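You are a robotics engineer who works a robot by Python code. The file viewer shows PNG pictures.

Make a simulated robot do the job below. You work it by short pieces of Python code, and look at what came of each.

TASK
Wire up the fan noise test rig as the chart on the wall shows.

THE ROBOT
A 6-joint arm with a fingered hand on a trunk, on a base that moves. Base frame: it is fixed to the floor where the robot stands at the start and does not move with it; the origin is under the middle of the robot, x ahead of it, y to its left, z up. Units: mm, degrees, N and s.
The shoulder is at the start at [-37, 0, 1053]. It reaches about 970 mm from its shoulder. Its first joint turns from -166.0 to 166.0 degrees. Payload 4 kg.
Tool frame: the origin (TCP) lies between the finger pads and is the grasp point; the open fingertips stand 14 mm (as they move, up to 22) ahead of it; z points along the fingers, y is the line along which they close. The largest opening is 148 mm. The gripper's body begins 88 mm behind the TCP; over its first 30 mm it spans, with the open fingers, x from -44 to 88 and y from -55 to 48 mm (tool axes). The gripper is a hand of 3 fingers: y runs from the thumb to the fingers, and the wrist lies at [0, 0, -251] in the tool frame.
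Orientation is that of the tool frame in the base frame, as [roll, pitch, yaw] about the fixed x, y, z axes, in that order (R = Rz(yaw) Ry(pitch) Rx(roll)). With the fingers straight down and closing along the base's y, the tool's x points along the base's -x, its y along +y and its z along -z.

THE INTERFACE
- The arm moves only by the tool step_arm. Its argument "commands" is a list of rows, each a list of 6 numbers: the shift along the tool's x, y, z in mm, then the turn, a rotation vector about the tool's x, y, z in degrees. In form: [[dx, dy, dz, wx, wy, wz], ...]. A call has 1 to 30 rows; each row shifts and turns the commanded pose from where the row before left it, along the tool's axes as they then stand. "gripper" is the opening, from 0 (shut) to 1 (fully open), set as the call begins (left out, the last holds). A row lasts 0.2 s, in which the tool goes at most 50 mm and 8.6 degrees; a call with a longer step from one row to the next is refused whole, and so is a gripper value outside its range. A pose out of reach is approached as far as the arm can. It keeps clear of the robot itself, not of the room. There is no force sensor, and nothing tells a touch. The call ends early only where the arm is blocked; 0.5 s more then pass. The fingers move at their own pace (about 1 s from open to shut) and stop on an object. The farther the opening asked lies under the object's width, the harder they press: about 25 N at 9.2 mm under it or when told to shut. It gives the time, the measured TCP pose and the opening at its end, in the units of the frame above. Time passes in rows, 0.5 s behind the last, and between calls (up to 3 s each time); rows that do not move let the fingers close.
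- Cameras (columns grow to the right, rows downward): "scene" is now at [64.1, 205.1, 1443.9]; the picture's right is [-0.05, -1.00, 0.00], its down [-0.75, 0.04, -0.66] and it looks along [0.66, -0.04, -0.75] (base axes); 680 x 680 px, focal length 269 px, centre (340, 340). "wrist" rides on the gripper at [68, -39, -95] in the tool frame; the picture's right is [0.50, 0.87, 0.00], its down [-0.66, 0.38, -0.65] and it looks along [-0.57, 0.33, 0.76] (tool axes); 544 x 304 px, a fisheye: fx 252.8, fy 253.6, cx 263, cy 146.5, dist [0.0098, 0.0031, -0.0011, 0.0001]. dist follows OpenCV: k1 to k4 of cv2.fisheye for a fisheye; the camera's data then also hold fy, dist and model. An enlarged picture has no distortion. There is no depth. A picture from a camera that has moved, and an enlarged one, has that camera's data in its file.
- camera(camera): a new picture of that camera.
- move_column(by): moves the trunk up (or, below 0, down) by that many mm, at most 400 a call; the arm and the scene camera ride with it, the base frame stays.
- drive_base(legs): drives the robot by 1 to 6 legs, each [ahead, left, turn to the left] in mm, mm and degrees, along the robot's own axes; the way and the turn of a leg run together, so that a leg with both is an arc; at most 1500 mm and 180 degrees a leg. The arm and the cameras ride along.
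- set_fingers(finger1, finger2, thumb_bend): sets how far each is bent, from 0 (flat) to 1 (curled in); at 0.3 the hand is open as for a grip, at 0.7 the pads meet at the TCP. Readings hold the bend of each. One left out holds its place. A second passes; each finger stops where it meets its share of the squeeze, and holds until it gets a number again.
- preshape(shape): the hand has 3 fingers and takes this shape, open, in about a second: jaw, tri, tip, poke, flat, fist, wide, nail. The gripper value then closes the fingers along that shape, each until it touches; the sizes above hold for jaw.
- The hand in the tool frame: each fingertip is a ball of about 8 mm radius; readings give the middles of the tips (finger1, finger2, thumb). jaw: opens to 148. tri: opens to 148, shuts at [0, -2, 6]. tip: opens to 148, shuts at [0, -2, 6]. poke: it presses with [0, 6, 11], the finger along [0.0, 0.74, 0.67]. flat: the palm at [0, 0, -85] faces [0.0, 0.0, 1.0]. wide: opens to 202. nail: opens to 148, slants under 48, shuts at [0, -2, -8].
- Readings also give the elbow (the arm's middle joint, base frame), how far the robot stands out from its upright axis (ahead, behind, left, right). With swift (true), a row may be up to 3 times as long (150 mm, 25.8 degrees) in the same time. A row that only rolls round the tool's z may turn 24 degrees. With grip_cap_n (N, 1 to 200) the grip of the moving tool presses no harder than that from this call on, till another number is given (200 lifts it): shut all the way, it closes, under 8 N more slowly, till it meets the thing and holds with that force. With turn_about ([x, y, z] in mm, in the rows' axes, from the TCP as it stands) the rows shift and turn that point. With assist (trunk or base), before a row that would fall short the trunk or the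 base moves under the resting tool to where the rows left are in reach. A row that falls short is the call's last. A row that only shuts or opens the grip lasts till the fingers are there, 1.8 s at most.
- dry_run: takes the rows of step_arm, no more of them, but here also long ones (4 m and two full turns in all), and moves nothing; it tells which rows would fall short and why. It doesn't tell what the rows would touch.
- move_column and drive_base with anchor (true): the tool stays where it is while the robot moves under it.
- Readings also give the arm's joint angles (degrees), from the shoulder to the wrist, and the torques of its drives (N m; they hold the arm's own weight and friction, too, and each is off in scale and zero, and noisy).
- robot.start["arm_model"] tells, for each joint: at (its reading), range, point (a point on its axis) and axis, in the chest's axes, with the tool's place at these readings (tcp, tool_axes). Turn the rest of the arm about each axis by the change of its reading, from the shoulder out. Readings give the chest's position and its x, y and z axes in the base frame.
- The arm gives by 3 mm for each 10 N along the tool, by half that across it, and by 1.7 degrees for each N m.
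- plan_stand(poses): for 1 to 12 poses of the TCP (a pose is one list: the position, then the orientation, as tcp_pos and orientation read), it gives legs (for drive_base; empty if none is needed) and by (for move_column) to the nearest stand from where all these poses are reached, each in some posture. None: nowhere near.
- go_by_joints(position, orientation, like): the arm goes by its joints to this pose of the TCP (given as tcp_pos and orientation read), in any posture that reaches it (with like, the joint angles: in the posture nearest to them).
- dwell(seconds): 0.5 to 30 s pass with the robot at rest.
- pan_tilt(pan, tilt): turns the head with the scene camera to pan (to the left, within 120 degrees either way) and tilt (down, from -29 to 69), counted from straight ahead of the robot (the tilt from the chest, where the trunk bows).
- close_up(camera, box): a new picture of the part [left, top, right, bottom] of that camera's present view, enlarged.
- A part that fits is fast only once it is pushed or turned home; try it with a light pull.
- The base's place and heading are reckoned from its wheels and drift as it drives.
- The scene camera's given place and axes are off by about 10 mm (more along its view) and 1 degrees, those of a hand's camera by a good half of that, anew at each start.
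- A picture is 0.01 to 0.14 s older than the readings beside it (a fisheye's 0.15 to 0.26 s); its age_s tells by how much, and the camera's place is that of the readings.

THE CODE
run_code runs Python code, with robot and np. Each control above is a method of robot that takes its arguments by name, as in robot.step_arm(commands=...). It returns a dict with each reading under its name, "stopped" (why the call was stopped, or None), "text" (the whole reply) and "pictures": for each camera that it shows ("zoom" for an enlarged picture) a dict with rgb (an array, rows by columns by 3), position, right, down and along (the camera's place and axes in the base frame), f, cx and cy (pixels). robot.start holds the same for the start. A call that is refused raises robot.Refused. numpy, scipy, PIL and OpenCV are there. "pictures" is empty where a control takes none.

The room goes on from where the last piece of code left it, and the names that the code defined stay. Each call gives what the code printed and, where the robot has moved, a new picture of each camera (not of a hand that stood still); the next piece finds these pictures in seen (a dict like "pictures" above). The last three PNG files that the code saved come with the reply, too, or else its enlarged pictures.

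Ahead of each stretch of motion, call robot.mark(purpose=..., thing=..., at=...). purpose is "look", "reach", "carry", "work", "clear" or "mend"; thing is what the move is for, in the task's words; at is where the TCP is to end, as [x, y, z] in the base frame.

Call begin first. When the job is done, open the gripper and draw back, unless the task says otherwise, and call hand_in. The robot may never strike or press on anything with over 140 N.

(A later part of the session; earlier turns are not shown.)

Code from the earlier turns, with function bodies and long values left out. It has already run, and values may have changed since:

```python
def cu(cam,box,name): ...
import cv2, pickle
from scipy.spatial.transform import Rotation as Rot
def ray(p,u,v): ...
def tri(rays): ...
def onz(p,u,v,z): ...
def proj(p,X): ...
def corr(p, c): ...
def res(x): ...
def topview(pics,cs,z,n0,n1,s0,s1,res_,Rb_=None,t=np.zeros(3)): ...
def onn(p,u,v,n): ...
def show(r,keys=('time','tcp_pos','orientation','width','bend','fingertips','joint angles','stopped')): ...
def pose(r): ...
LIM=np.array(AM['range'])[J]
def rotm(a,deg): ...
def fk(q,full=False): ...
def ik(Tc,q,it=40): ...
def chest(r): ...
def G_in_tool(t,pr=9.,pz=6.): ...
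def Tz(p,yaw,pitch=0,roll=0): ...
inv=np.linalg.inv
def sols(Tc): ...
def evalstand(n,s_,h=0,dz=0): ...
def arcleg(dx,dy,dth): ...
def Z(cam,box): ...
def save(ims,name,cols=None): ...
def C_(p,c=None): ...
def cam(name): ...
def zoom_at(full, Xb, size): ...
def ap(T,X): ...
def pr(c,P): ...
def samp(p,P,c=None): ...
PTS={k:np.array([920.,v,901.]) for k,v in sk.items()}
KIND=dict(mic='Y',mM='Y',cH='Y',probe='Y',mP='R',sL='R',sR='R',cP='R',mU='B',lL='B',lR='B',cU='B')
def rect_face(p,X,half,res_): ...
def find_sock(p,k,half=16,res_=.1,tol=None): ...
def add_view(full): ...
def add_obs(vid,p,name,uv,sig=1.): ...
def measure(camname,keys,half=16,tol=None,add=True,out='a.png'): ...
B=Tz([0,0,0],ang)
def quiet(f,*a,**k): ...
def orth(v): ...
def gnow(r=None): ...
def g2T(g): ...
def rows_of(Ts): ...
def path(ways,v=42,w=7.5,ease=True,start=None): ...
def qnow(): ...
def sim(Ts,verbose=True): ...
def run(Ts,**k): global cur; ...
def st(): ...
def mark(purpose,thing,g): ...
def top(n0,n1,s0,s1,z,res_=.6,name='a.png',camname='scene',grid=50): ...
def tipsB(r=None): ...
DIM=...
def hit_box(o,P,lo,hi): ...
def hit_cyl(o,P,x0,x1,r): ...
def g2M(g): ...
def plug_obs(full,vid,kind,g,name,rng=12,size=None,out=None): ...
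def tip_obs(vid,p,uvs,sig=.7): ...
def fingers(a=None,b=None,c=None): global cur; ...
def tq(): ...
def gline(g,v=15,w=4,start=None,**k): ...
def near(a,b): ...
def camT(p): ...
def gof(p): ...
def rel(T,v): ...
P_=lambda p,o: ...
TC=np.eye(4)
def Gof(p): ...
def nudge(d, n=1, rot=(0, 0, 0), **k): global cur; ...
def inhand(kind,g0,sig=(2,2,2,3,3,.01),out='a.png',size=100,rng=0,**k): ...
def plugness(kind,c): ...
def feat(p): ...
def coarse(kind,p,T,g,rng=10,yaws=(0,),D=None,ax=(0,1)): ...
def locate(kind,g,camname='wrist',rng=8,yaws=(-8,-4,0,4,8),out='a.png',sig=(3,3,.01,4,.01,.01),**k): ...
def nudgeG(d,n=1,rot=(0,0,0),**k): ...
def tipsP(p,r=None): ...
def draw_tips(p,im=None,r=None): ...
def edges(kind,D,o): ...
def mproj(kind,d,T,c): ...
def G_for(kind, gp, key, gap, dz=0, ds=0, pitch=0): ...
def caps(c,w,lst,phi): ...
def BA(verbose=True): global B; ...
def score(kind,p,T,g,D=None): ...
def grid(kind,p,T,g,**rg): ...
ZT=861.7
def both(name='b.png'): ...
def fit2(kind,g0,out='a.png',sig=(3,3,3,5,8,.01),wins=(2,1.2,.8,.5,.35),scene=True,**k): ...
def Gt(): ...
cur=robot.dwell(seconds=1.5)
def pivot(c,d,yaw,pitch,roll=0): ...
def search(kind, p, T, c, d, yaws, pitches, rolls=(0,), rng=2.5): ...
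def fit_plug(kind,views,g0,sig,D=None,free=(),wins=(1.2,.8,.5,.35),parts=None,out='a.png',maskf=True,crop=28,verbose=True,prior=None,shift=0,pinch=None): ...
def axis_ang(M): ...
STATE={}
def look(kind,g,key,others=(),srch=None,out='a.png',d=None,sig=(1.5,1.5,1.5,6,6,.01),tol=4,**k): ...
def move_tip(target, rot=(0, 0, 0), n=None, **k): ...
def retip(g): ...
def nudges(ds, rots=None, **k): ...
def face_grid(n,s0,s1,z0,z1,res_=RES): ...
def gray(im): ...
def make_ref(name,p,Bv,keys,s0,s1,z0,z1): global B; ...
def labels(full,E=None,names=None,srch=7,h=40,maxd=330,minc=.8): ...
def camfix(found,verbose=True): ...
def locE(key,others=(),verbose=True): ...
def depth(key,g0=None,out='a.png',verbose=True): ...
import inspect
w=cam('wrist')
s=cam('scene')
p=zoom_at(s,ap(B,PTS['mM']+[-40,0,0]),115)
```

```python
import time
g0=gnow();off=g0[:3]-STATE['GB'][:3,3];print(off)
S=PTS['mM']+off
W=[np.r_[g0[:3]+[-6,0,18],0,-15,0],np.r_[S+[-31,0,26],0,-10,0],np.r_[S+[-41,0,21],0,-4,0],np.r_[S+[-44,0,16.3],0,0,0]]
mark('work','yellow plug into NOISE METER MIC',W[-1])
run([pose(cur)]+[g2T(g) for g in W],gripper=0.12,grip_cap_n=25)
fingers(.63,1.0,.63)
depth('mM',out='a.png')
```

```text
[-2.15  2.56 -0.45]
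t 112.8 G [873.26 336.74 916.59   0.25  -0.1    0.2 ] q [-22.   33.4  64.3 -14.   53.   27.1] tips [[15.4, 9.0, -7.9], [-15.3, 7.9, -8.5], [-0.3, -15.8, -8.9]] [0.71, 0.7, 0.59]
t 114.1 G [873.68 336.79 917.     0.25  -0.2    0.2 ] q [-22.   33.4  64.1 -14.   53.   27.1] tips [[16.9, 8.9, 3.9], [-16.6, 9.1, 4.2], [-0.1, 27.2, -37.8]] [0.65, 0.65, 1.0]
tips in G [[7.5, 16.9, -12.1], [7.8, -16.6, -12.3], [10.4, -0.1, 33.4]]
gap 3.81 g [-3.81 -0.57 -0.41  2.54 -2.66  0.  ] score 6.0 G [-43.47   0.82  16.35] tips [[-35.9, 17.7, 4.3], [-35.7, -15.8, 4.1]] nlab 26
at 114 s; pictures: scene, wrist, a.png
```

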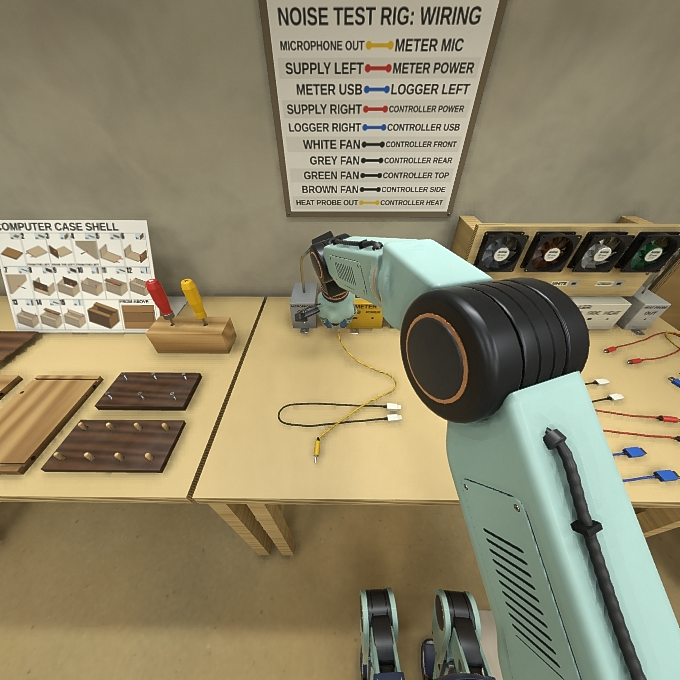

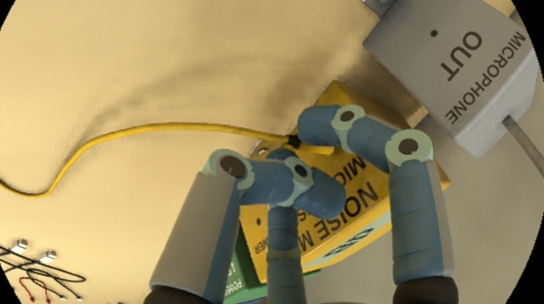

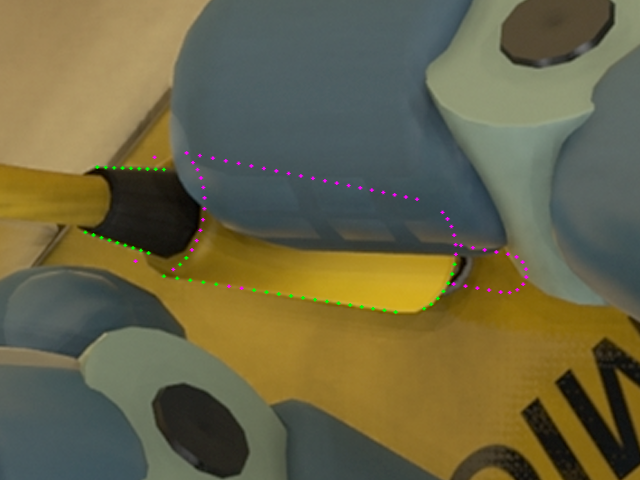

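```python
nudge([1.5,-0.9,-2.8])
fingers(.72,None,.72);tq()
depth('mM',out='a.png')
```

```text
t 114.8 G [876.85 335.25 915.3    0.25  -0.2    0.2 ] q [-21.9  33.9  63.7 -14.   52.9  27. ] tips [[17.9, 11.6, 5.9], [-18.0, 9.4, 5.8], [0.7, 29.4, -37.4]] [0.63, 0.63, 1.0]
t 116.0 G [877.64 336.34 914.1    0.25  -0.3    0.2 ] q [-21.9  34.   63.6 -14.   52.9  27. ] tips [[7.5, 2.8, 5.2], [-7.8, 3.2, 5.6], [0.0, 28.2, -40.4]] [0.7, 0.7, 1.0]
tips in G [[2.2, 7.5, -15.4], [2.7, -7.8, -15.6], [10.5, 0.0, 36.2]]
tq [ -2.65 -21.9   -6.48   0.3    0.35   0.07]
gap 5.84 g [-5.84  0.63  0.41 -2.03 -1.78  0.  ] score 3.6 G [-40.13   0.36  13.39] tips [[-37.8, 7.9, -2.0], [-37.3, -7.4, -2.2]] nlab 17
at 116 s; pictures: scene, wrist, a.png
```

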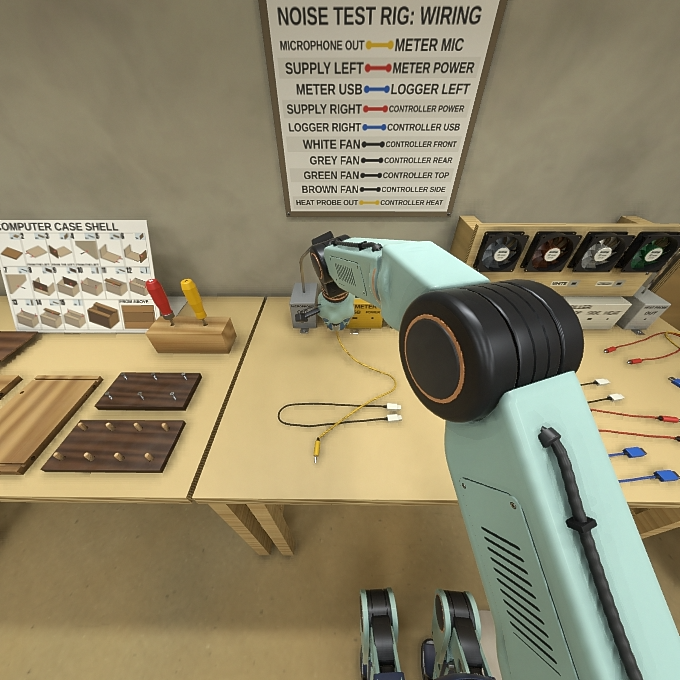

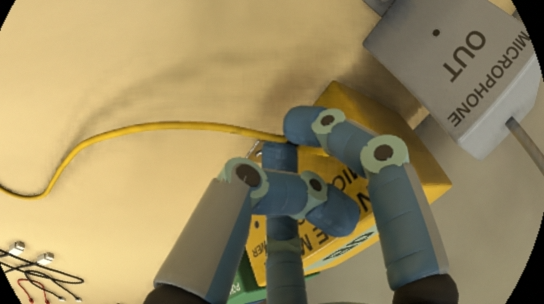

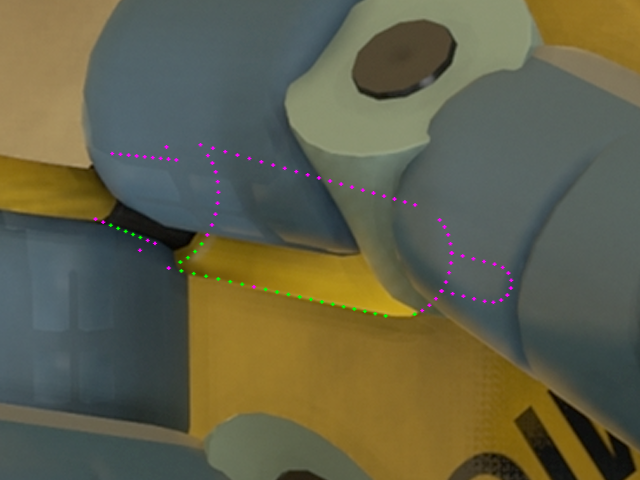

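```python
t0=np.array(cur['joint_torques'] if 'joint_torques' in cur else 0);print([k for k in cur])
nudge([7,-0.3,0.8],n=3);tq()
depth('mM',out='a.png')
```

```text
['stopped', 'text', 'time', 'tcp_pos', 'orientation', 'width', 'shape', 'bend', 'fingertips', 'joint angles', 'joint torques', 'elbow', 'trunk travel left (down, up)', 'robot x, y, heading', 'stands out', 'chest position', 'chest axes', 'head pan, tilt', 'pictures']
t 117.1 G [880.84 335.43 916.6    0.25  -0.2    0.2 ] q [-21.7  34.9  61.6 -13.6  54.   26.3] tips [[7.8, -0.1, 4.0], [-7.9, 0.2, 4.3], [0.0, 28.2, -40.4]] [0.71, 0.71, 1.0]
tq [ -0.57 -23.27  -9.61  -0.35  -1.31   0.03]
gap 13.07 g [-13.07  -2.33  -2.05  -1.2   -9.81   0.  ] score 3.6 G [-36.74   0.28  14.26] tips [[-37.7, 8.1, -1.0], [-37.3, -7.6, -1.2]] nlab 16
at 117 s; pictures: scene, wrist, a.png
```

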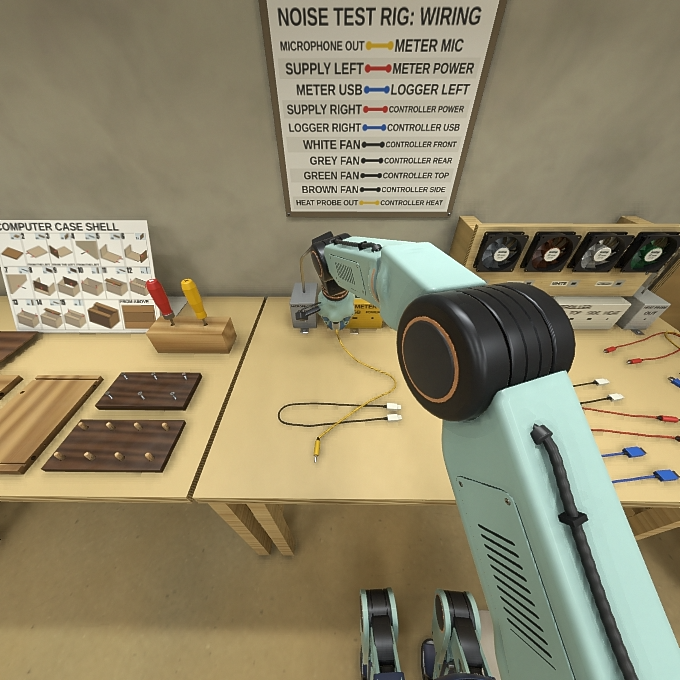

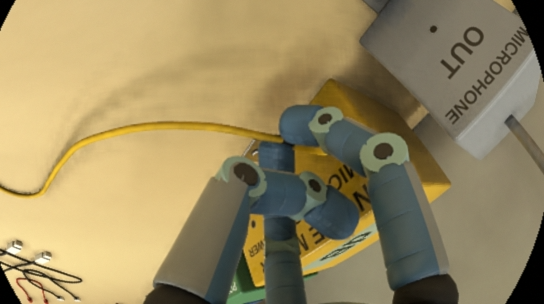

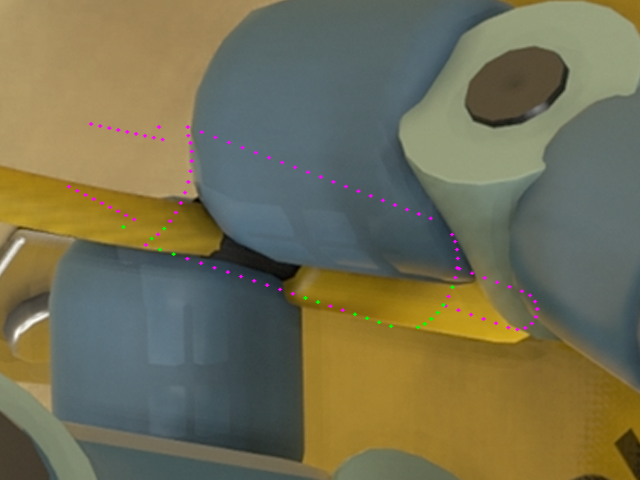

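```python
def marks(key,out='a.png',size=125,ctr=(-20,0,0),camname='wrist'):
    kind=KIND[key];full,E,fd=locE(key,verbose=False);T=B@inv(E)@Tz(PTS[key],0);p=zoom_at(full,ap(T,ctr),size);im=p['rgb'].copy();D=DIM[kind]
    c=C_(p)
    def dot(X,col,r=1):
        for u in np.atleast_2d(pr(c,ap(T,np.array(X,float)))):cv2.circle(im,(int(round(u[0]*8-4)),int(round(u[1]*8-4))),r*8,col,-1,cv2.LINE_AA,3)
    a=np.linspace(0,2*np.pi,40)
    for x,col in((0,(255,0,0)),(-5,(0,255,255)),(-D['L'],(255,0,0)),(-D['L']-5,(0,255,255))):dot(np.c_[0*a+x,5*np.cos(a),5*np.sin(a)],col)
    save(im,out);return p,T
print(DIM)
p,T=marks('mM')
```

```text
{'Y': {'L': 28.0, 'W': 10.0, 'H': 10.0, 'Lp': 13.8, 'Wp': 3.5, 'Hp': 3.5, 'Lr': 7.5, 'r1': 3.45, 'r2': 2.53, 'c': 1.75}, 'R': {'L': 28.0, 'W': 12.0, 'H': 12.0, 'Lp': 9.0, 'Wp': 5.5, 'Hp': 5.5, 'Lr': 7.5, 'r1': 3.6, 'r2': 2.5}, 'B': {'L': 28.0, 'W': 18.0, 'H': 10.0, 'Lp': 9.0, 'Wp': 12.0, 'Hp': 4.5, 'Lr': 7.5, 'r1': 3.6, 'r2': 2.5}, 'K': {'L': 21.8, 'W': 14.0, 'H': 7.8, 'Lp': 8.1, 'Wp': 9.8, 'Hp': 5.0, 'Lr': 7.5, 'r1': 3.6, 'r2': 2.5}}
at 117 s; pictures: a.png
```

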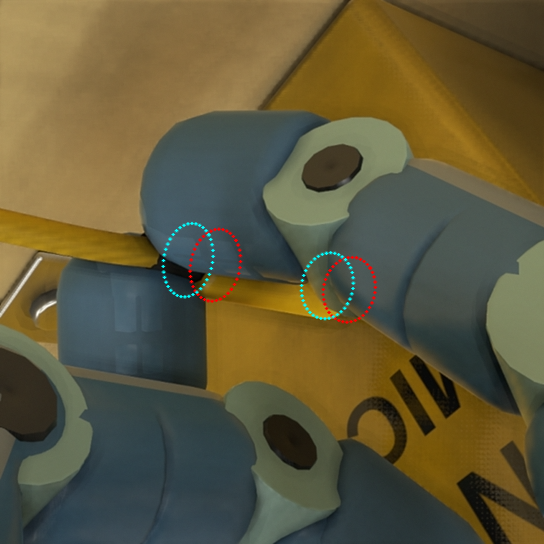

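```python
p0,T0=p,T
nudge([6,0,0],n=2);tq()
p,T=marks('mM',out=None or 'b.png')
full,E,fd=locE('mM',verbose=False);T_=B@inv(E)@Tz(PTS['mM'],0)
print(ap(inv(T_)@camT(full)@inv(TC),np.array(cur['fingertips'])).round(1))
def rectP(p,T,x0=-50,x1=5,h=14,res=.08):
    # image rectified on the plane through the socket axis that faces the camera
    o=ap(inv(T),p['position']);v=np.array([0,o[1],o[2]]);v/=np.linalg.norm(v);u=np.cross([1,0,0],v)
    xs=np.arange(x0,x1,res);ws=np.arange(-h,h,res);P=xs[None,:,None]*np.array([1,0,0])+ws[:,None,None]*u
    im=samp(p,ap(T,P)).astype(np.uint8).copy()
    for x in range(x0,x1+1):
        i=int((x-x0)/res);cv2.line(im,(i,0),(i,14 if x%5==0 else 6),(255,0,0) if x in(0,-28) else (255,255,255),1)
    return im
save([rectP(p0,T0),rectP(p,T)],'a.png',cols=1)
```

```text
t 117.9 G [885.93 334.1  915.48   0.15   0.1    0.1 ] q [-21.4  35.8  60.  -13.2  54.9  25.8] tips [[9.8, -2.6, 4.9], [-8.7, -1.7, 4.3], [0.1, 28.0, -41.1]] [0.71, 0.71, 1.0]
tq [  0.5  -23.9  -11.05  -0.96  -2.47   0.02]
[[-35.9   9.1  -2.8]
 [-35.3  -9.4  -1.9]
 [-22.8  -0.7  50.9]]
at 118 s; pictures: scene, wrist, b.png, a.png
```

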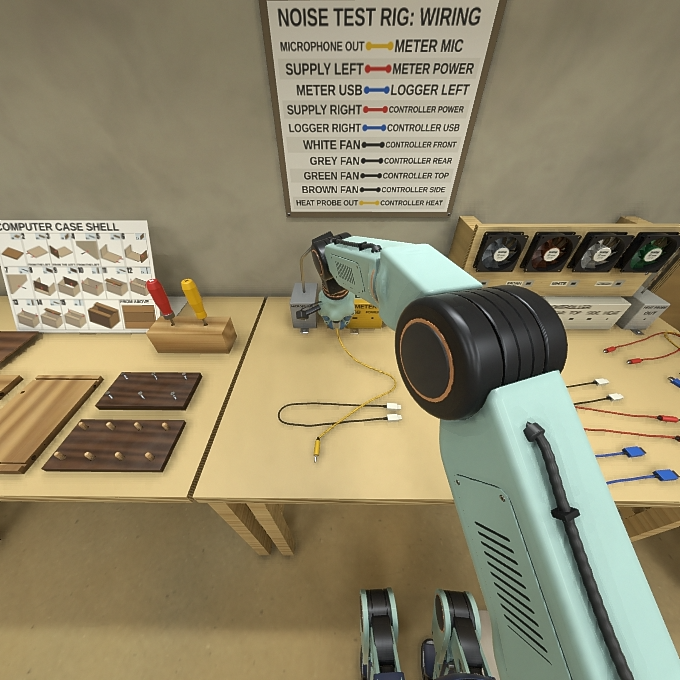

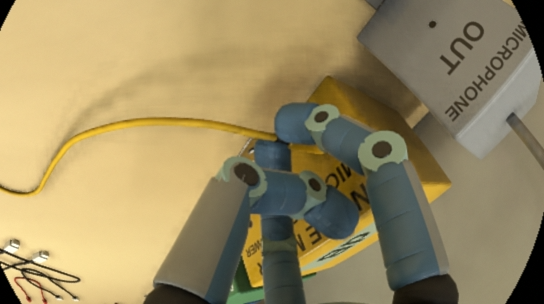

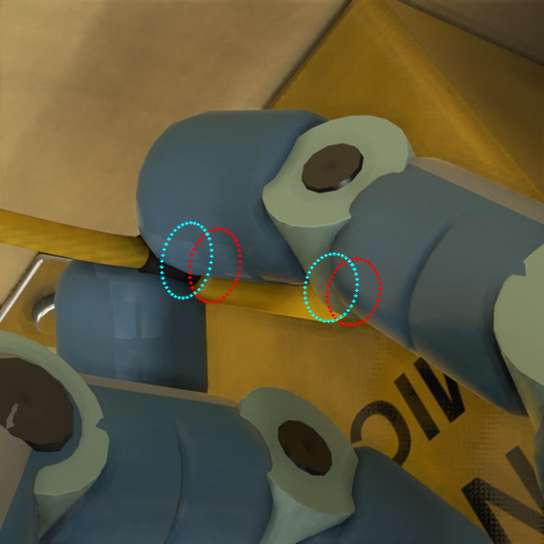

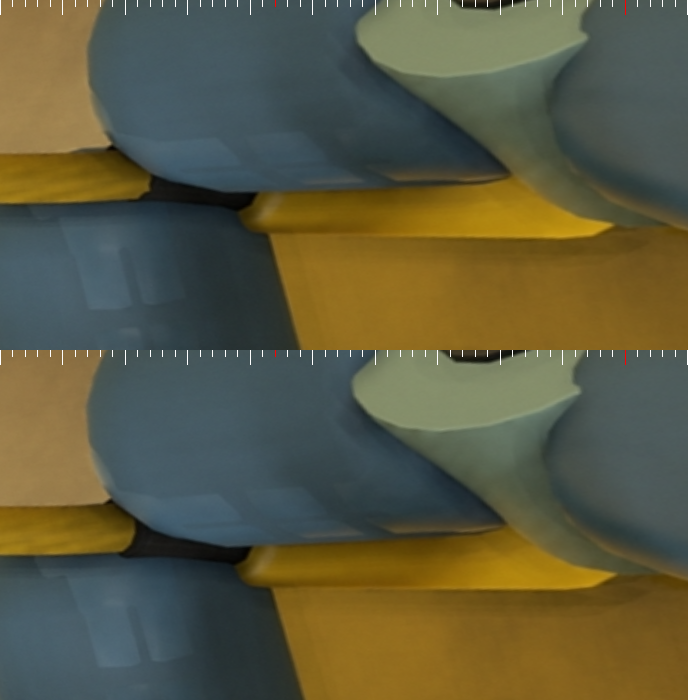

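```python
g=gnow();g[0]-=10
mark('clear','yellow plug in NOISE METER MIC',g)
nudge([-10,0,0],n=1)
fingers(.6,None,.6)
p,T=marks('mM',out='b.png')
save([rectP(p,T)],'a.png',cols=1)
```

```text
t 118.6 G [877.66 336.89 916.59   0.45  -0.1    0.2 ] q [-21.8  34.3  62.9 -13.7  53.3  26.6] tips [[5.6, 4.0, 6.3], [-12.1, 4.1, 7.4], [0.2, 26.8, -40.1]] [0.7, 0.67, 1.0]
t 119.5 G [878.41 334.82 915.29   0.35  -0.1    0.2 ] q [-21.7  34.2  62.9 -13.8  53.4  26.6] tips [[22.3, 12.2, 6.3], [-23.1, 12.0, 6.7], [0.0, 28.5, -38.6]] [0.61, 0.6, 1.0]
tips in G [[11.4, 22.3, -13.2], [11.3, -23.1, -13.6], [11.4, 0.0, 34.6]]
at 120 s; pictures: scene, wrist, b.png, a.png
```

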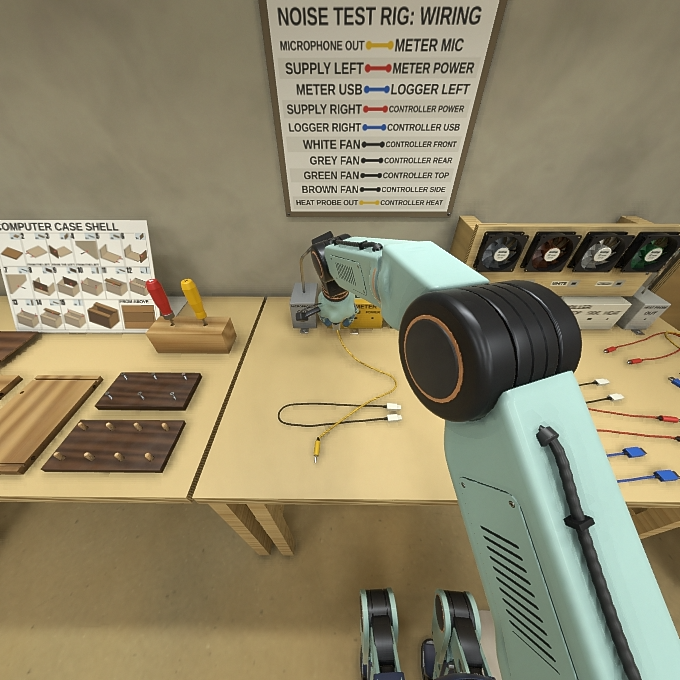

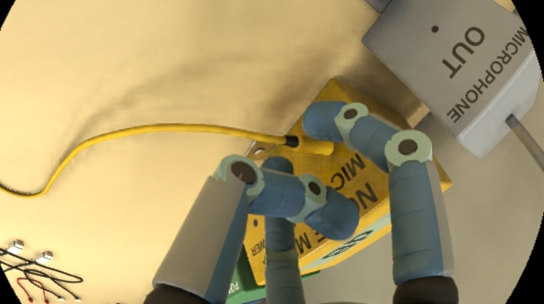

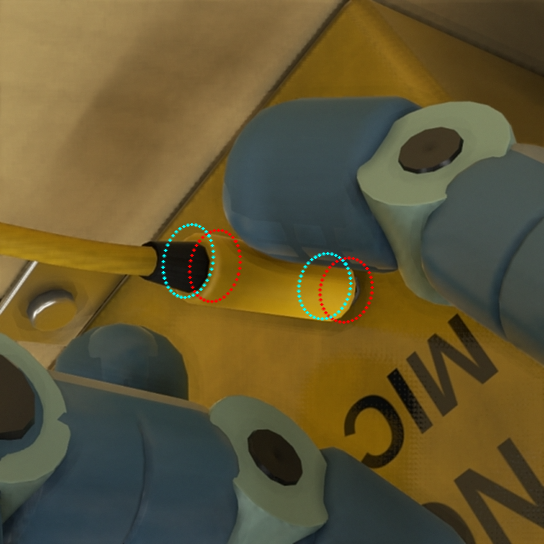

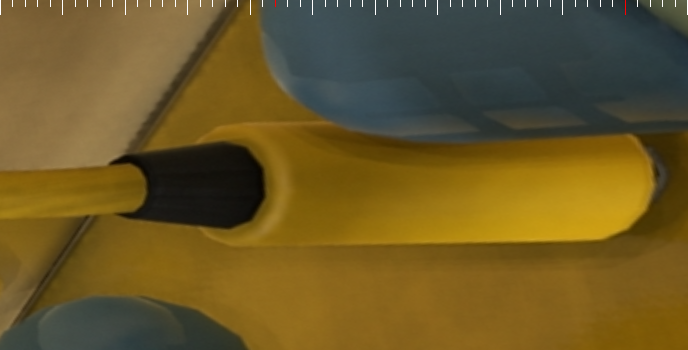

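```python
depth('mM',out='a.png')
s=cam('scene');q=zoom_at(s,ap(B,PTS['mM']+[-20,0,0]),60);save(q,'b.png')
```

```text
gap 3.53 g [-3.53 -0.11  0.2   2.61 -1.27  0.  ] score 6.6 G [-38.71  -0.62  14.59] tips [[-27.2, 21.7, 1.5], [-27.3, -23.7, 1.0]] nlab 23
at 120 s; pictures: a.png, b.png
```

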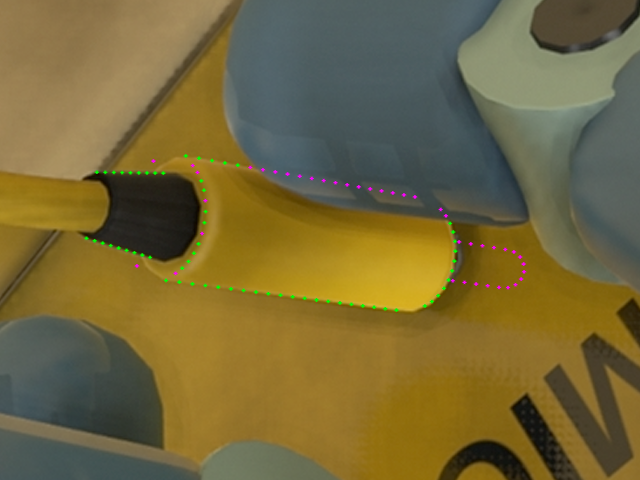

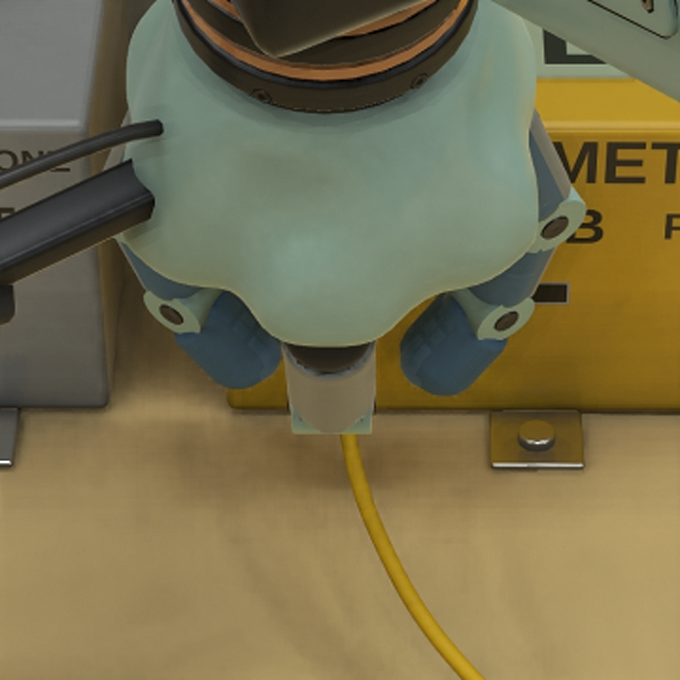

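```python
p,T=marks('mM',out='b.png',size=70,ctr=(-16,0,0))
o=ap(inv(T),p['position']);print('cam',o)
im=rectP(p,T,-42,8,8,.04)
im=(255*(im/255.)**.7).astype('u1')
save([im],'a.png')
```

```text
cam [-110.47   67.37   78.78]
at 120 s; pictures: b.png, a.png
```

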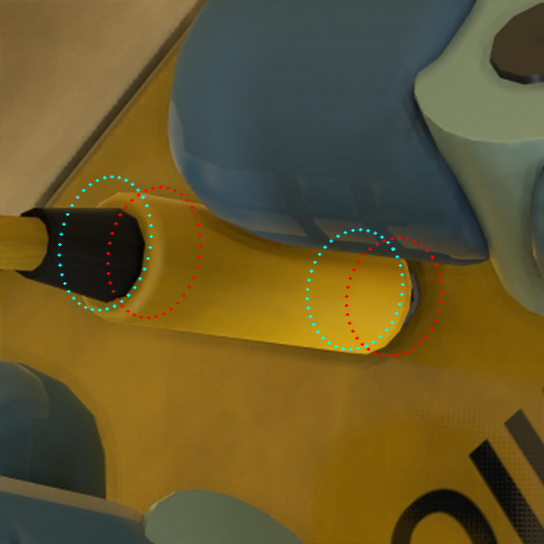

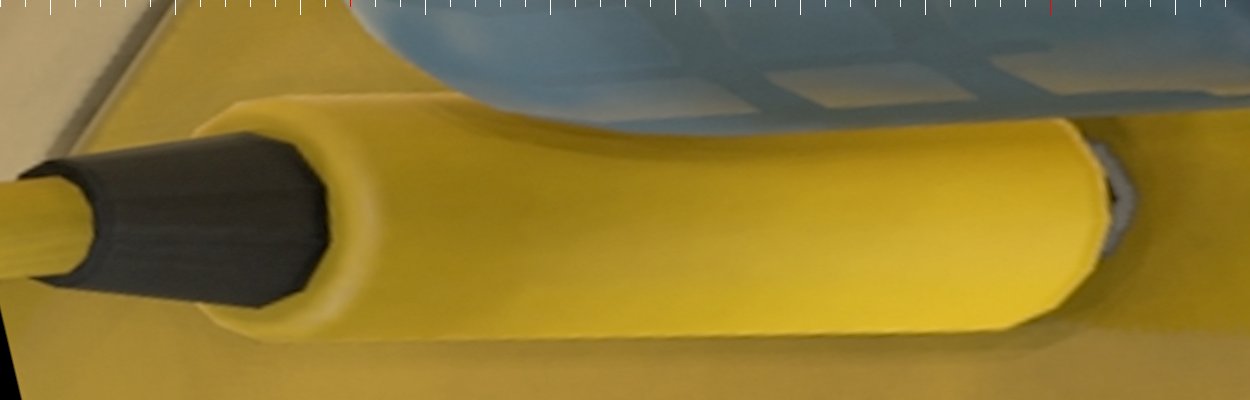

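```python
g=gnow();g[0]+=10
mark('work','yellow plug into NOISE METER MIC',g)
nudge([-1.5,-0.4,1.8],grip_cap_n=50)
fingers(.78,None,.78);tq()
def pushlook(key,out='a.png'):
    full,E,fd=locE(key,verbose=False);T=B@inv(E)@Tz(PTS[key],0);p=zoom_at(full,ap(T,[-18,0,0]),90)
    print('tips',ap(inv(T)@camT(full)@inv(TC),np.array(cur['fingertips']))[:2].round(1).tolist(),'G',(E@inv(B)@Gof(full))[:3,3]-PTS[key],len(fd))
    im=rectP(p,T,-48,8,9,.06);im=(255*(im/255.)**.7).astype('u1')
    if out:save([im],out)
    return im
i0=pushlook('mM')
```

```text
t 120.1 G [877.57 333.63 916.99   0.35  -0.1    0.2 ] q [-21.7  33.9  63.3 -13.7  53.3  26.6] tips [[23.3, 14.3, 6.3], [-23.0, 13.6, 6.8], [0.2, 29.6, -37.7]] [0.6, 0.6, 1.0]
t 121.4 G [879.63 334.07 916.99   0.35  -0.1    0.2 ] q [-21.7  34.   63.1 -13.7  53.3  26.5] tips [[8.0, 2.1, 2.5], [-7.1, 2.5, 0.6], [-0.8, 27.8, -39.6]] [0.71, 0.72, 1.0]
tips in G [[0.6, 8.0, -13.1], [0.3, -7.1, -11.2], [10.4, -0.8, 35.3]]
tq [ -1.88 -22.43  -6.43   0.14   0.3    0.09]
tips [[-38.0, 6.5, 2.3], [-38.3, -8.6, 4.2]] G [-38.65  -1.48  15.4 ] 17
at 121 s; pictures: scene, wrist, a.png
```

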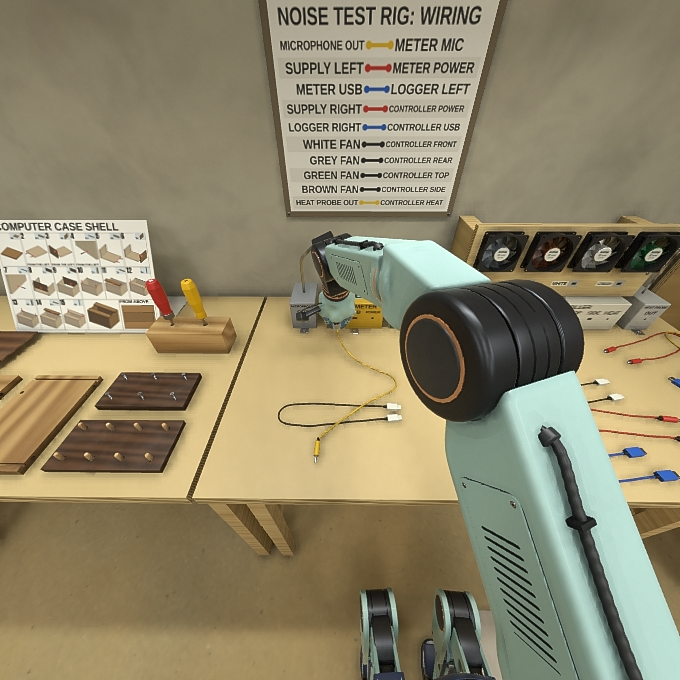

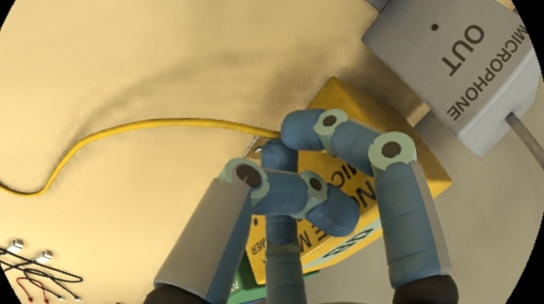

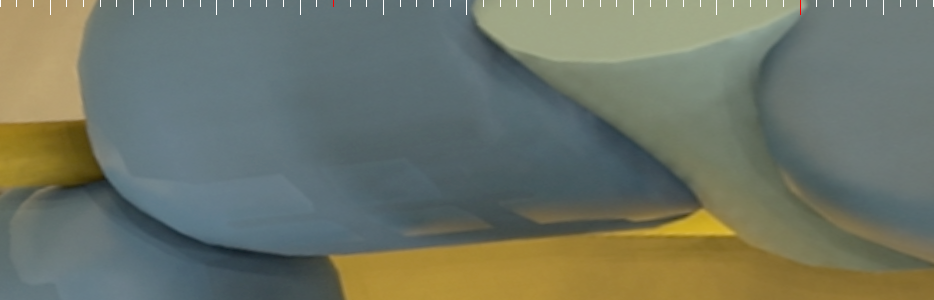

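```python
nudge([15,0.3,-1.5],n=4);tq()
i1=pushlook('mM')
```

```text
t 122.7 G [888.53 334.54 917.18   0.15   0.1    0.2 ] q [-21.3  36.5  58.6 -13.   55.6  25.5] tips [[7.4, -4.6, -0.6], [-6.4, -4.9, -1.0], [-0.3, 28.0, -40.2]] [0.73, 0.73, 1.0]
tq [  0.36 -23.86 -10.26  -0.84  -2.29   0.05]
tips [[-36.2, 6.9, 2.7], [-36.6, -6.9, 3.0]] G [-29.47  -0.53  15.16] 15
at 123 s; pictures: scene, wrist, a.png
```

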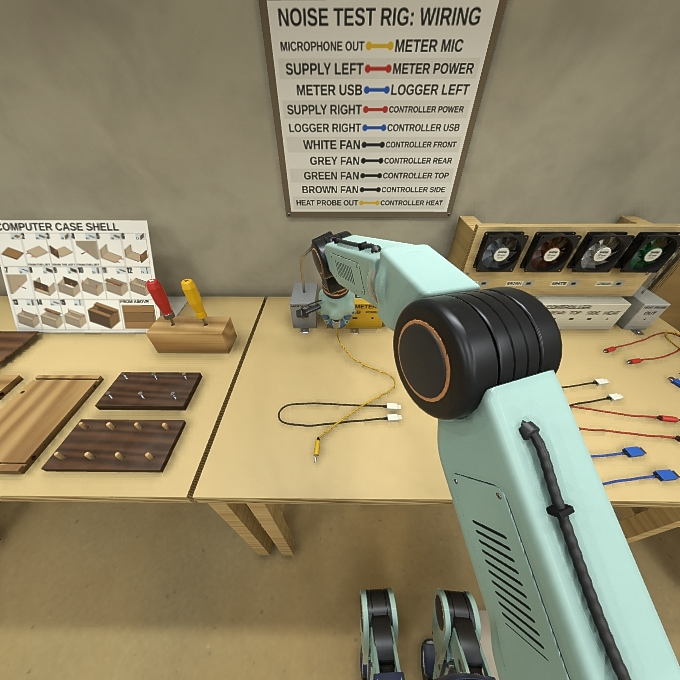

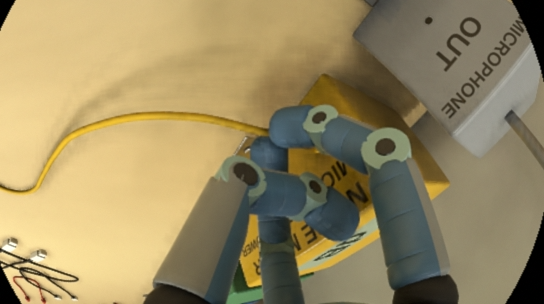

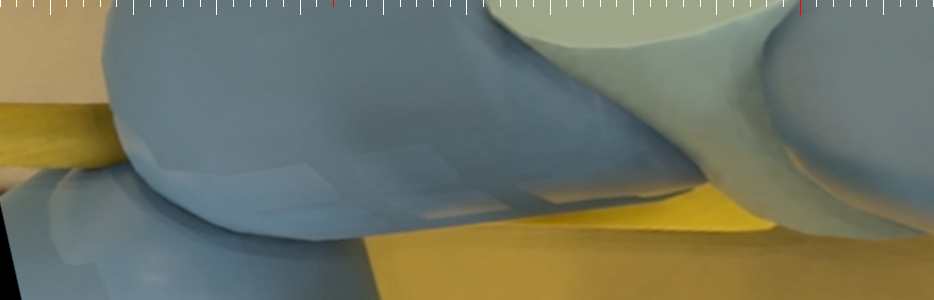

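```python
nudge([9,0,-1.5],n=4,rot=(0,-8,0));tq()
i2=pushlook('mM')
```

```text
t 124.0 G [895.04 334.98 915.88   0.14  -7.8    0.1 ] q [-22.1  33.   67.7 -20.   43.6  31.9] tips [[6.5, -8.4, -2.8], [-8.4, -8.4, -2.7], [0.3, 29.1, -38.0]] [0.75, 0.74, 1.0]
tq [  1.08 -23.3  -12.33  -1.32  -3.53   0.07]
tips [[-32.7, 6.3, 2.0], [-32.7, -8.6, 1.8]] G [-23.34  -0.21  15.04] 15
at 124 s; pictures: scene, wrist, a.png
```

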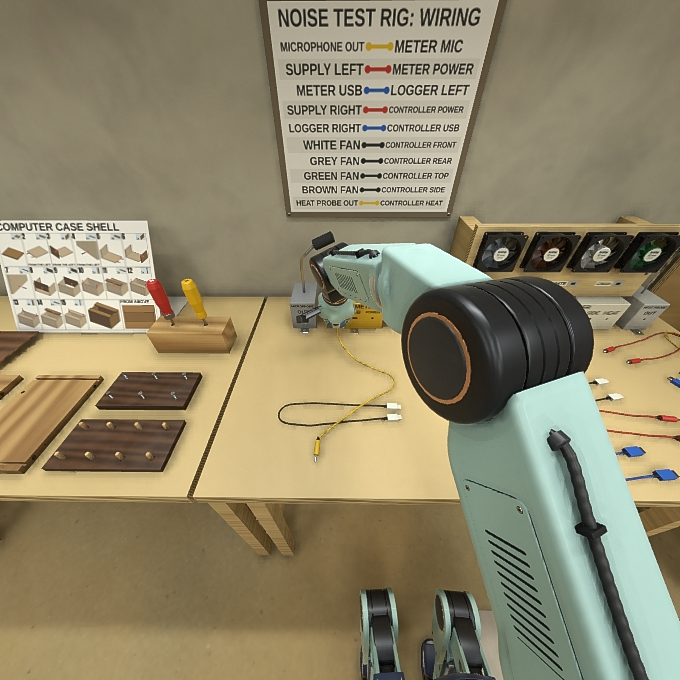

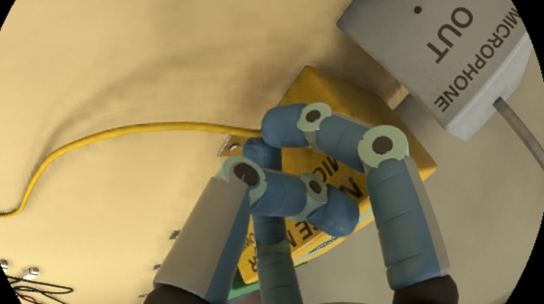

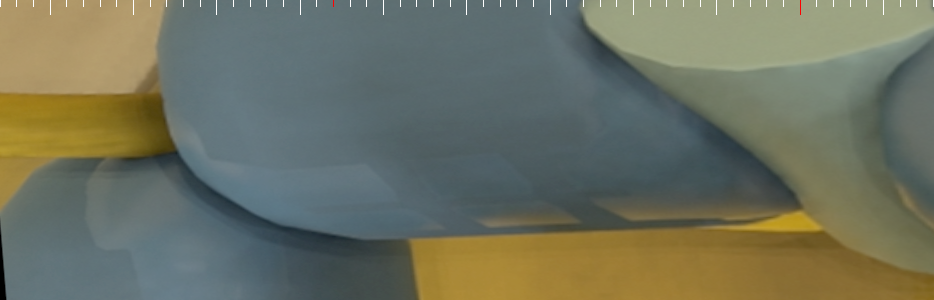

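```python
g=gnow()
W=[g+[-26,0,2,0,0,0],g+[-36,0,14,0,3,0],g+[-42,0,34,0,7.8,0]]
mark('clear','yellow plug in NOISE METER MIC',W[-1])
run([pose(cur),g2T(g+[-14,0,.5,0,0,0]),g2T(W[0])],grip_cap_n=25)
run([pose(cur),g2T(g+[-32,0,24,0,4,0]),g2T(g+[-40,0,44,0,7.8,0])],gripper=.24)
depth('mM',out='a.png')
p,T=marks('mM',out='b.png',size=70,ctr=(-16,0,0))
```

```text
t 124.8 G [877.01 335.65 915.09   0.12  -8.5    0.2 ] q [-22.8  29.5  74.3 -22.3  40.2  35. ] tips [[5.8, -0.1, 0.1], [-7.6, -0.1, 0.4], [0.4, 27.9, -41.3]] [0.73, 0.72, 1.0]
t 125.8 G [853.71 334.04 959.98   0.25   0.3    0.1 ] q [-23.   28.6  65.7 -14.   56.9  27.3] tips [[23.0, 13.3, -8.0], [-21.8, 12.8, -8.1], [-0.3, -25.0, -8.0]] [0.65, 0.65, 0.54]
gap 0.19 g [-0.19 -0.21 -0.07  0.01 -0.06  0.  ] score 6.9 G [-63.81  -1.47  59.63] tips [[-56.2, 21.5, 60.1], [-56.9, -23.3, 60.3]] nlab 37
at 126 s; pictures: scene, wrist, a.png, b.png
```

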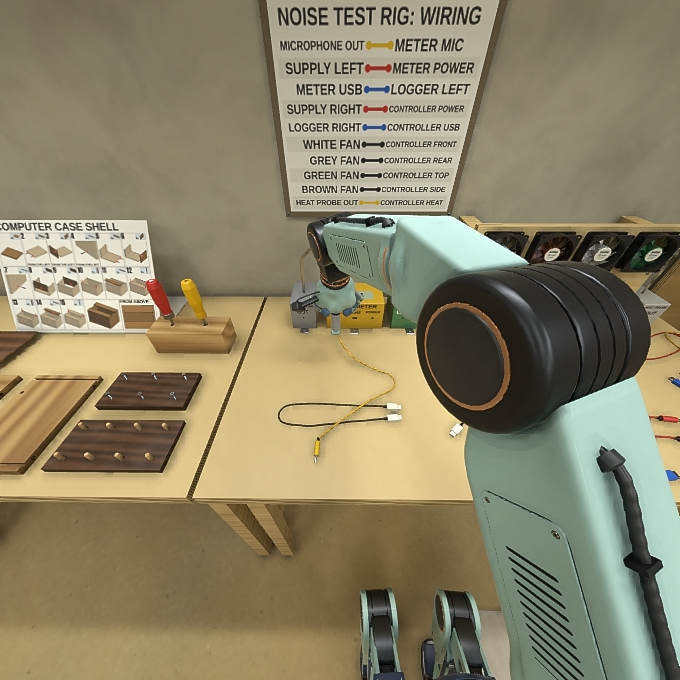

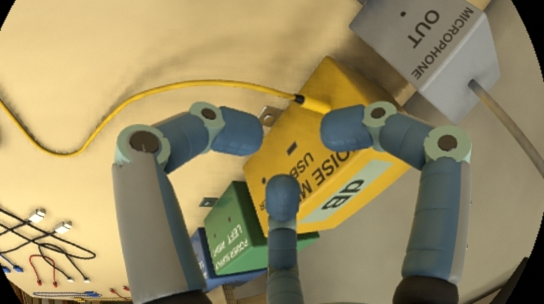

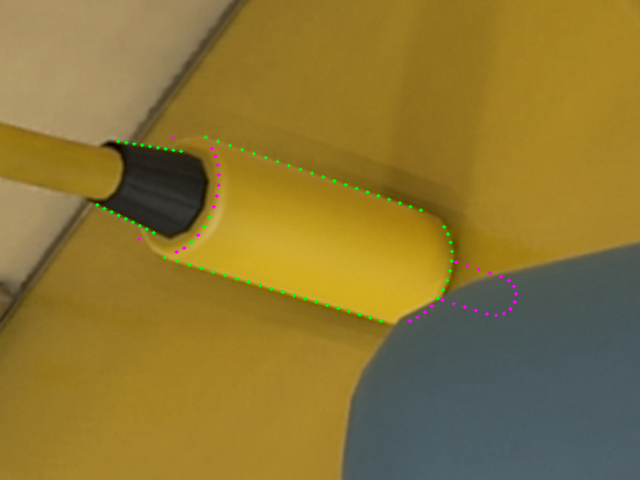

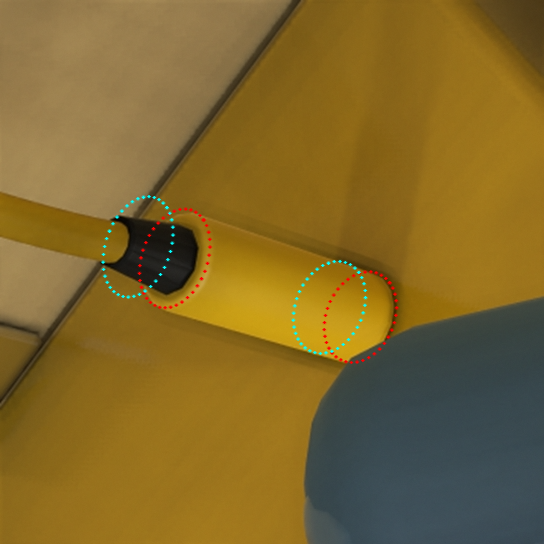

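```python
top(470,940,100,560,ZT+4,1.0,'a.png')
```

```text
px->n=940-1*y, s=560-1*x
at 126 s; pictures: a.png
```

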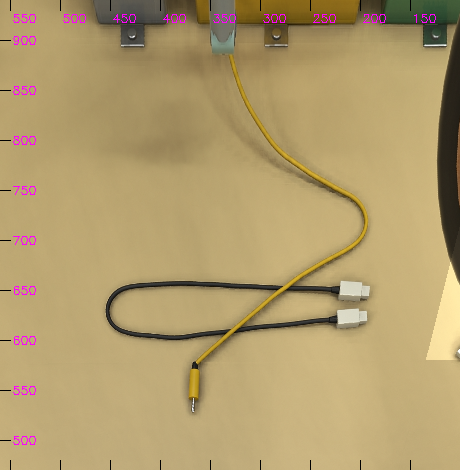

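```python
print(LIM)
GB=STATE['GB'];CMD=pose(cur).copy();print('reading',gnow(),'vision',GB[:3,3])
CMD[:3,3]+=.5*B[:3,:3]@(GB[:3,3]-gnow()[:3])
def M2g(T):
    e=Rot.from_matrix(T[:3,:3]).as_euler('xyz',degrees=True);return np.r_[T[:3,3],e[2],e[1],e[0]]
def Gb():return inv(B)@CMD@Gt()
def gread():return M2g(inv(B)@pose(cur)@Gt())
def gnow(r=None):return M2g(Gb()) if r is None else M2g(inv(B)@pose(r)@Gt())
def blend(w=.25):
    global CMD
    P=pose(cur);CMD[:3,3]+=w*(P[:3,3]-CMD[:3,3]);CMD[:3,:3]=Rot.from_rotvec(w*Rot.from_matrix(P[:3,:3]@CMD[:3,:3].T).as_rotvec()).as_matrix()@CMD[:3,:3]
def st():
    a=gnow();d=gread()-a;d[3:]=(d[3:]+180)%360-180
    print('t',cur['time'],'G',a.round(1),'read-cmd',d.round(1),'q',np.round(qnow()).astype(int),'tips',np.round(cur['fingertips'],1).tolist(),cur['bend'])
def run(Ts,free=False,**k):
    global cur,CMD
    rows=rows_of(Ts);CMD=CMD@inv(Ts[0])@Ts[-1]
    for i in range(0,len(rows),30):
        cur=robot.step_arm(commands=rows[i:i+30],**k)
        if cur['stopped']:print('STOPPED',cur['stopped']);CMD=pose(cur).copy();break
    if free:blend()
    st();return cur
def nudge(d,n=1,rot=(0,0,0),about=None,**k):
    T=CMD.copy();Gp=(T@Gt())[:3,3] if about is None else ap(T@Gt(),about);Ts=[]
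    for f in np.linspace(0,1,n+1):
        R=Rot.from_rotvec(B[:3,:3]@np.radians(rot)*f).as_matrix();E=np.eye(4);E[:3,:3]=R;E[:3,3]=Gp-R@Gp+B[:3,:3]@np.array(d,float)*f;Ts.append(E@T)
    return run(Ts,**k)
def Bpic(full):return Gof(full)@inv(Gb())
def over(g,d,h,pitch=0):
    return np.r_[ap(g2M([*g[:4],0,0]),[-d,0,h]),g[3],pitch,0]
g,p=locate('Y',[543,366,ZT+5,178],'scene',out='a.png');gY=g
Ts=path([[780,340,975,40],[640,360,950,130],over(g,20,36)],v=42,w=12)
sim(Ts);print(np.abs(np.array(rows_of(Ts))).max(0))
```

```text
[[-164.  164.]
 [ -84.  118.]
 [   2.  147.]
 [-164.  164.]
 [-115.  115.]
 [-172.  172.]]
reading [853.71 334.04 959.98   0.25   0.3    0.1 ] vision [856.24 331.64 960.48]
Y g [540.44 366.44 866.7  177.3    0.     0.  ] sd [0.09 0.1  0.01 0.24 0.01 0.01] n 87 med 1.3 {} 
sim ok True n 16 end [ -31.   17.   97.    5.   73. -148.    0.] min [ -31.   14.   66.  -14.   50. -148.    0.] max [-18.  29.  97.  18.  74.  27.   0.] min|J6| 50.0 maxstep [ 3.  4.  6.  6.  3. 16.]
[17.45 19.2  20.05  0.11  4.04 11.12]
at 126 s; pictures: a.png
```

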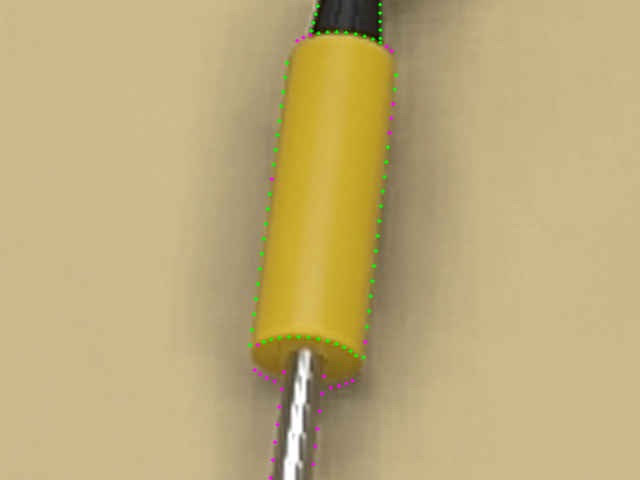

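```python
gh=over(gY,20,34)
mark('reach','second plug of the yellow cable',over(gY,20,5.3))
Ts=path([[760,342,968,55],[630,360,945,135],gh],v=42,w=8.2)
run(Ts,free=True,grip_cap_n=12)
fingers(None,1.0,None)
def table_fit(kind,g,rng=6,yaws=(-6,-3,0,3,6),out='a.png',sz=1.0,camname='wrist',**k):
    full=cam(camname);T=Bpic(full) if camname=='wrist' else B;g=np.array(list(g)+[0]*(6-len(g)),float);Xc=ap(T@g2M(g),[-DIM[kind]['L']/2+3,0,0]);dist=np.linalg.norm(Xc-full['position'])
    p=zoom_at(full,Xc,max(90,(58+2*rng)*253/dist));g1=coarse(kind,p,T,g,rng,yaws) if rng else g
    g1,D,ims=fit_plug(kind,[(p,T)],g1,(3,3,sz,4,k.pop('sp',.01),.01),out=out,**k);print('in G',M2g(inv(Gb())@g2M(g1)).round(2));STATE['p']=p;STATE['T']=T;return g1
g1=table_fit('Y',gY)
```

```text
t 130.8 G [560.4 366.  900.8 177.3  -0.   -0. ] read-cmd [-0.2  1.5  0.3 -0.  -0.1  0. ] q [ -31   18   97    5   73 -148] tips [[23.0, 13.3, -8.0], [-21.8, 12.8, -8.1], [-0.3, -25.0, -8.0]] [0.65, 0.65, 0.54]
t 132.0 G [560.4 366.  900.8 177.3  -0.   -0. ] read-cmd [ 0.3  1.4  0.6 -0.3 -0.1  0. ] q [ -31   18   96    5   73 -148] tips [[23.0, 13.3, -8.0], [-21.8, 12.8, -8.1], [-0.3, 2.4, -18.3]] [0.65, 0.65, 0.89]
tips in G [[7.5, 23.0, 0.6], [7.0, -21.8, 0.5], [-6.2, -0.3, 6.6]]
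Y g [541.38 363.83 865.87 178.     0.     0.  ] sd [0.32 0.21 0.31 0.14 0.01 0.01] n 75 med 0.64 {} 
in G [ 18.83   3.07 -34.94   0.72   0.02   0.  ]
at 132 s; pictures: scene, wrist, a.png
```

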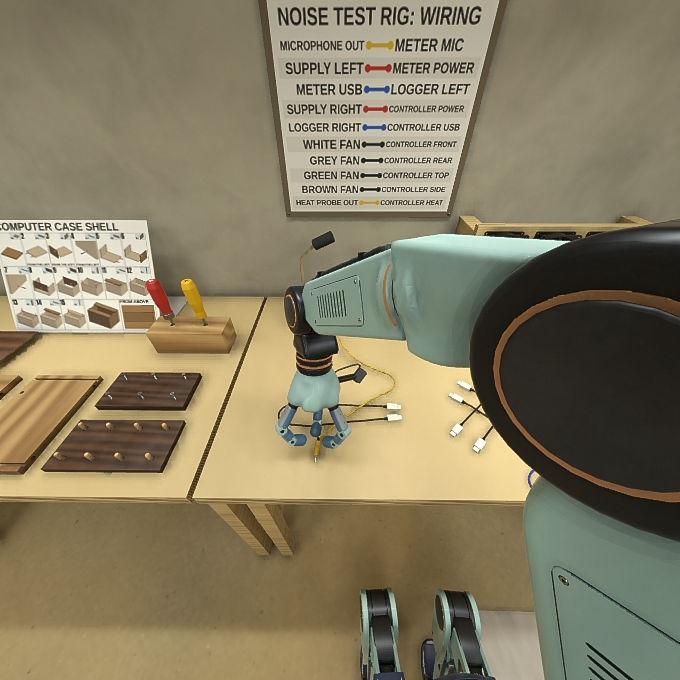

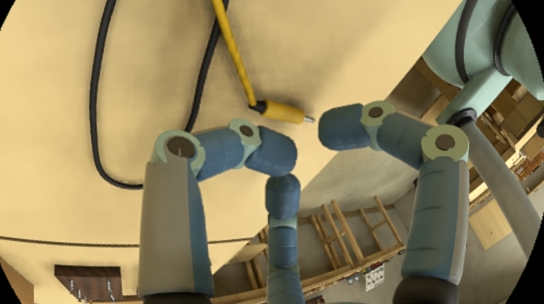

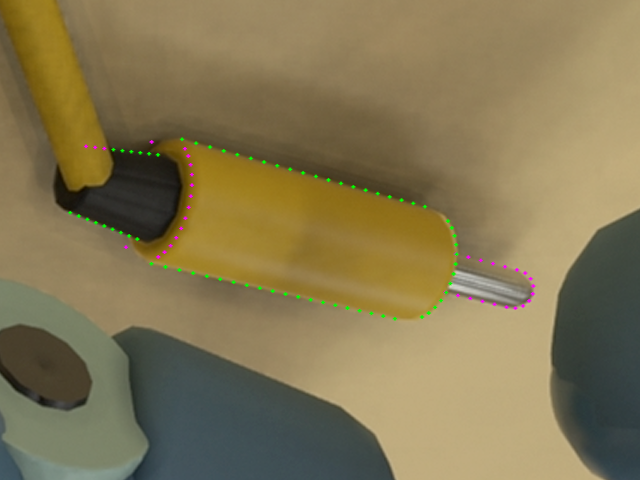

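```python
gp=over(g1,20.5,5.3)
gline(gp,v=14,free=True);tq()
g2=table_fit('Y',g1,rng=2,yaws=(0,))
```

```text
t 133.3 G [561.5 363.6 871.5 178.    0.1  -0. ] read-cmd [-1.1  1.5  0.9  0.   0.2  0. ] q [ -30   20   98    5   69 -150] tips [[23.0, 13.3, -8.0], [-21.8, 12.8, -8.1], [0.3, 26.9, -41.8]] [0.65, 0.65, 1.0]
tq [ -1.06 -16.51  -6.29   0.25   0.32   0.07]
Y g [539.95 365.28 864.   178.46   0.     0.  ] sd [0.3  0.2  0.21 0.15 0.01 0.01] n 71 med 0.56 {} 
in G [21.61 -0.92 -7.45  0.45 -0.07 -0.  ]
at 133 s; pictures: scene, wrist, a.png
```

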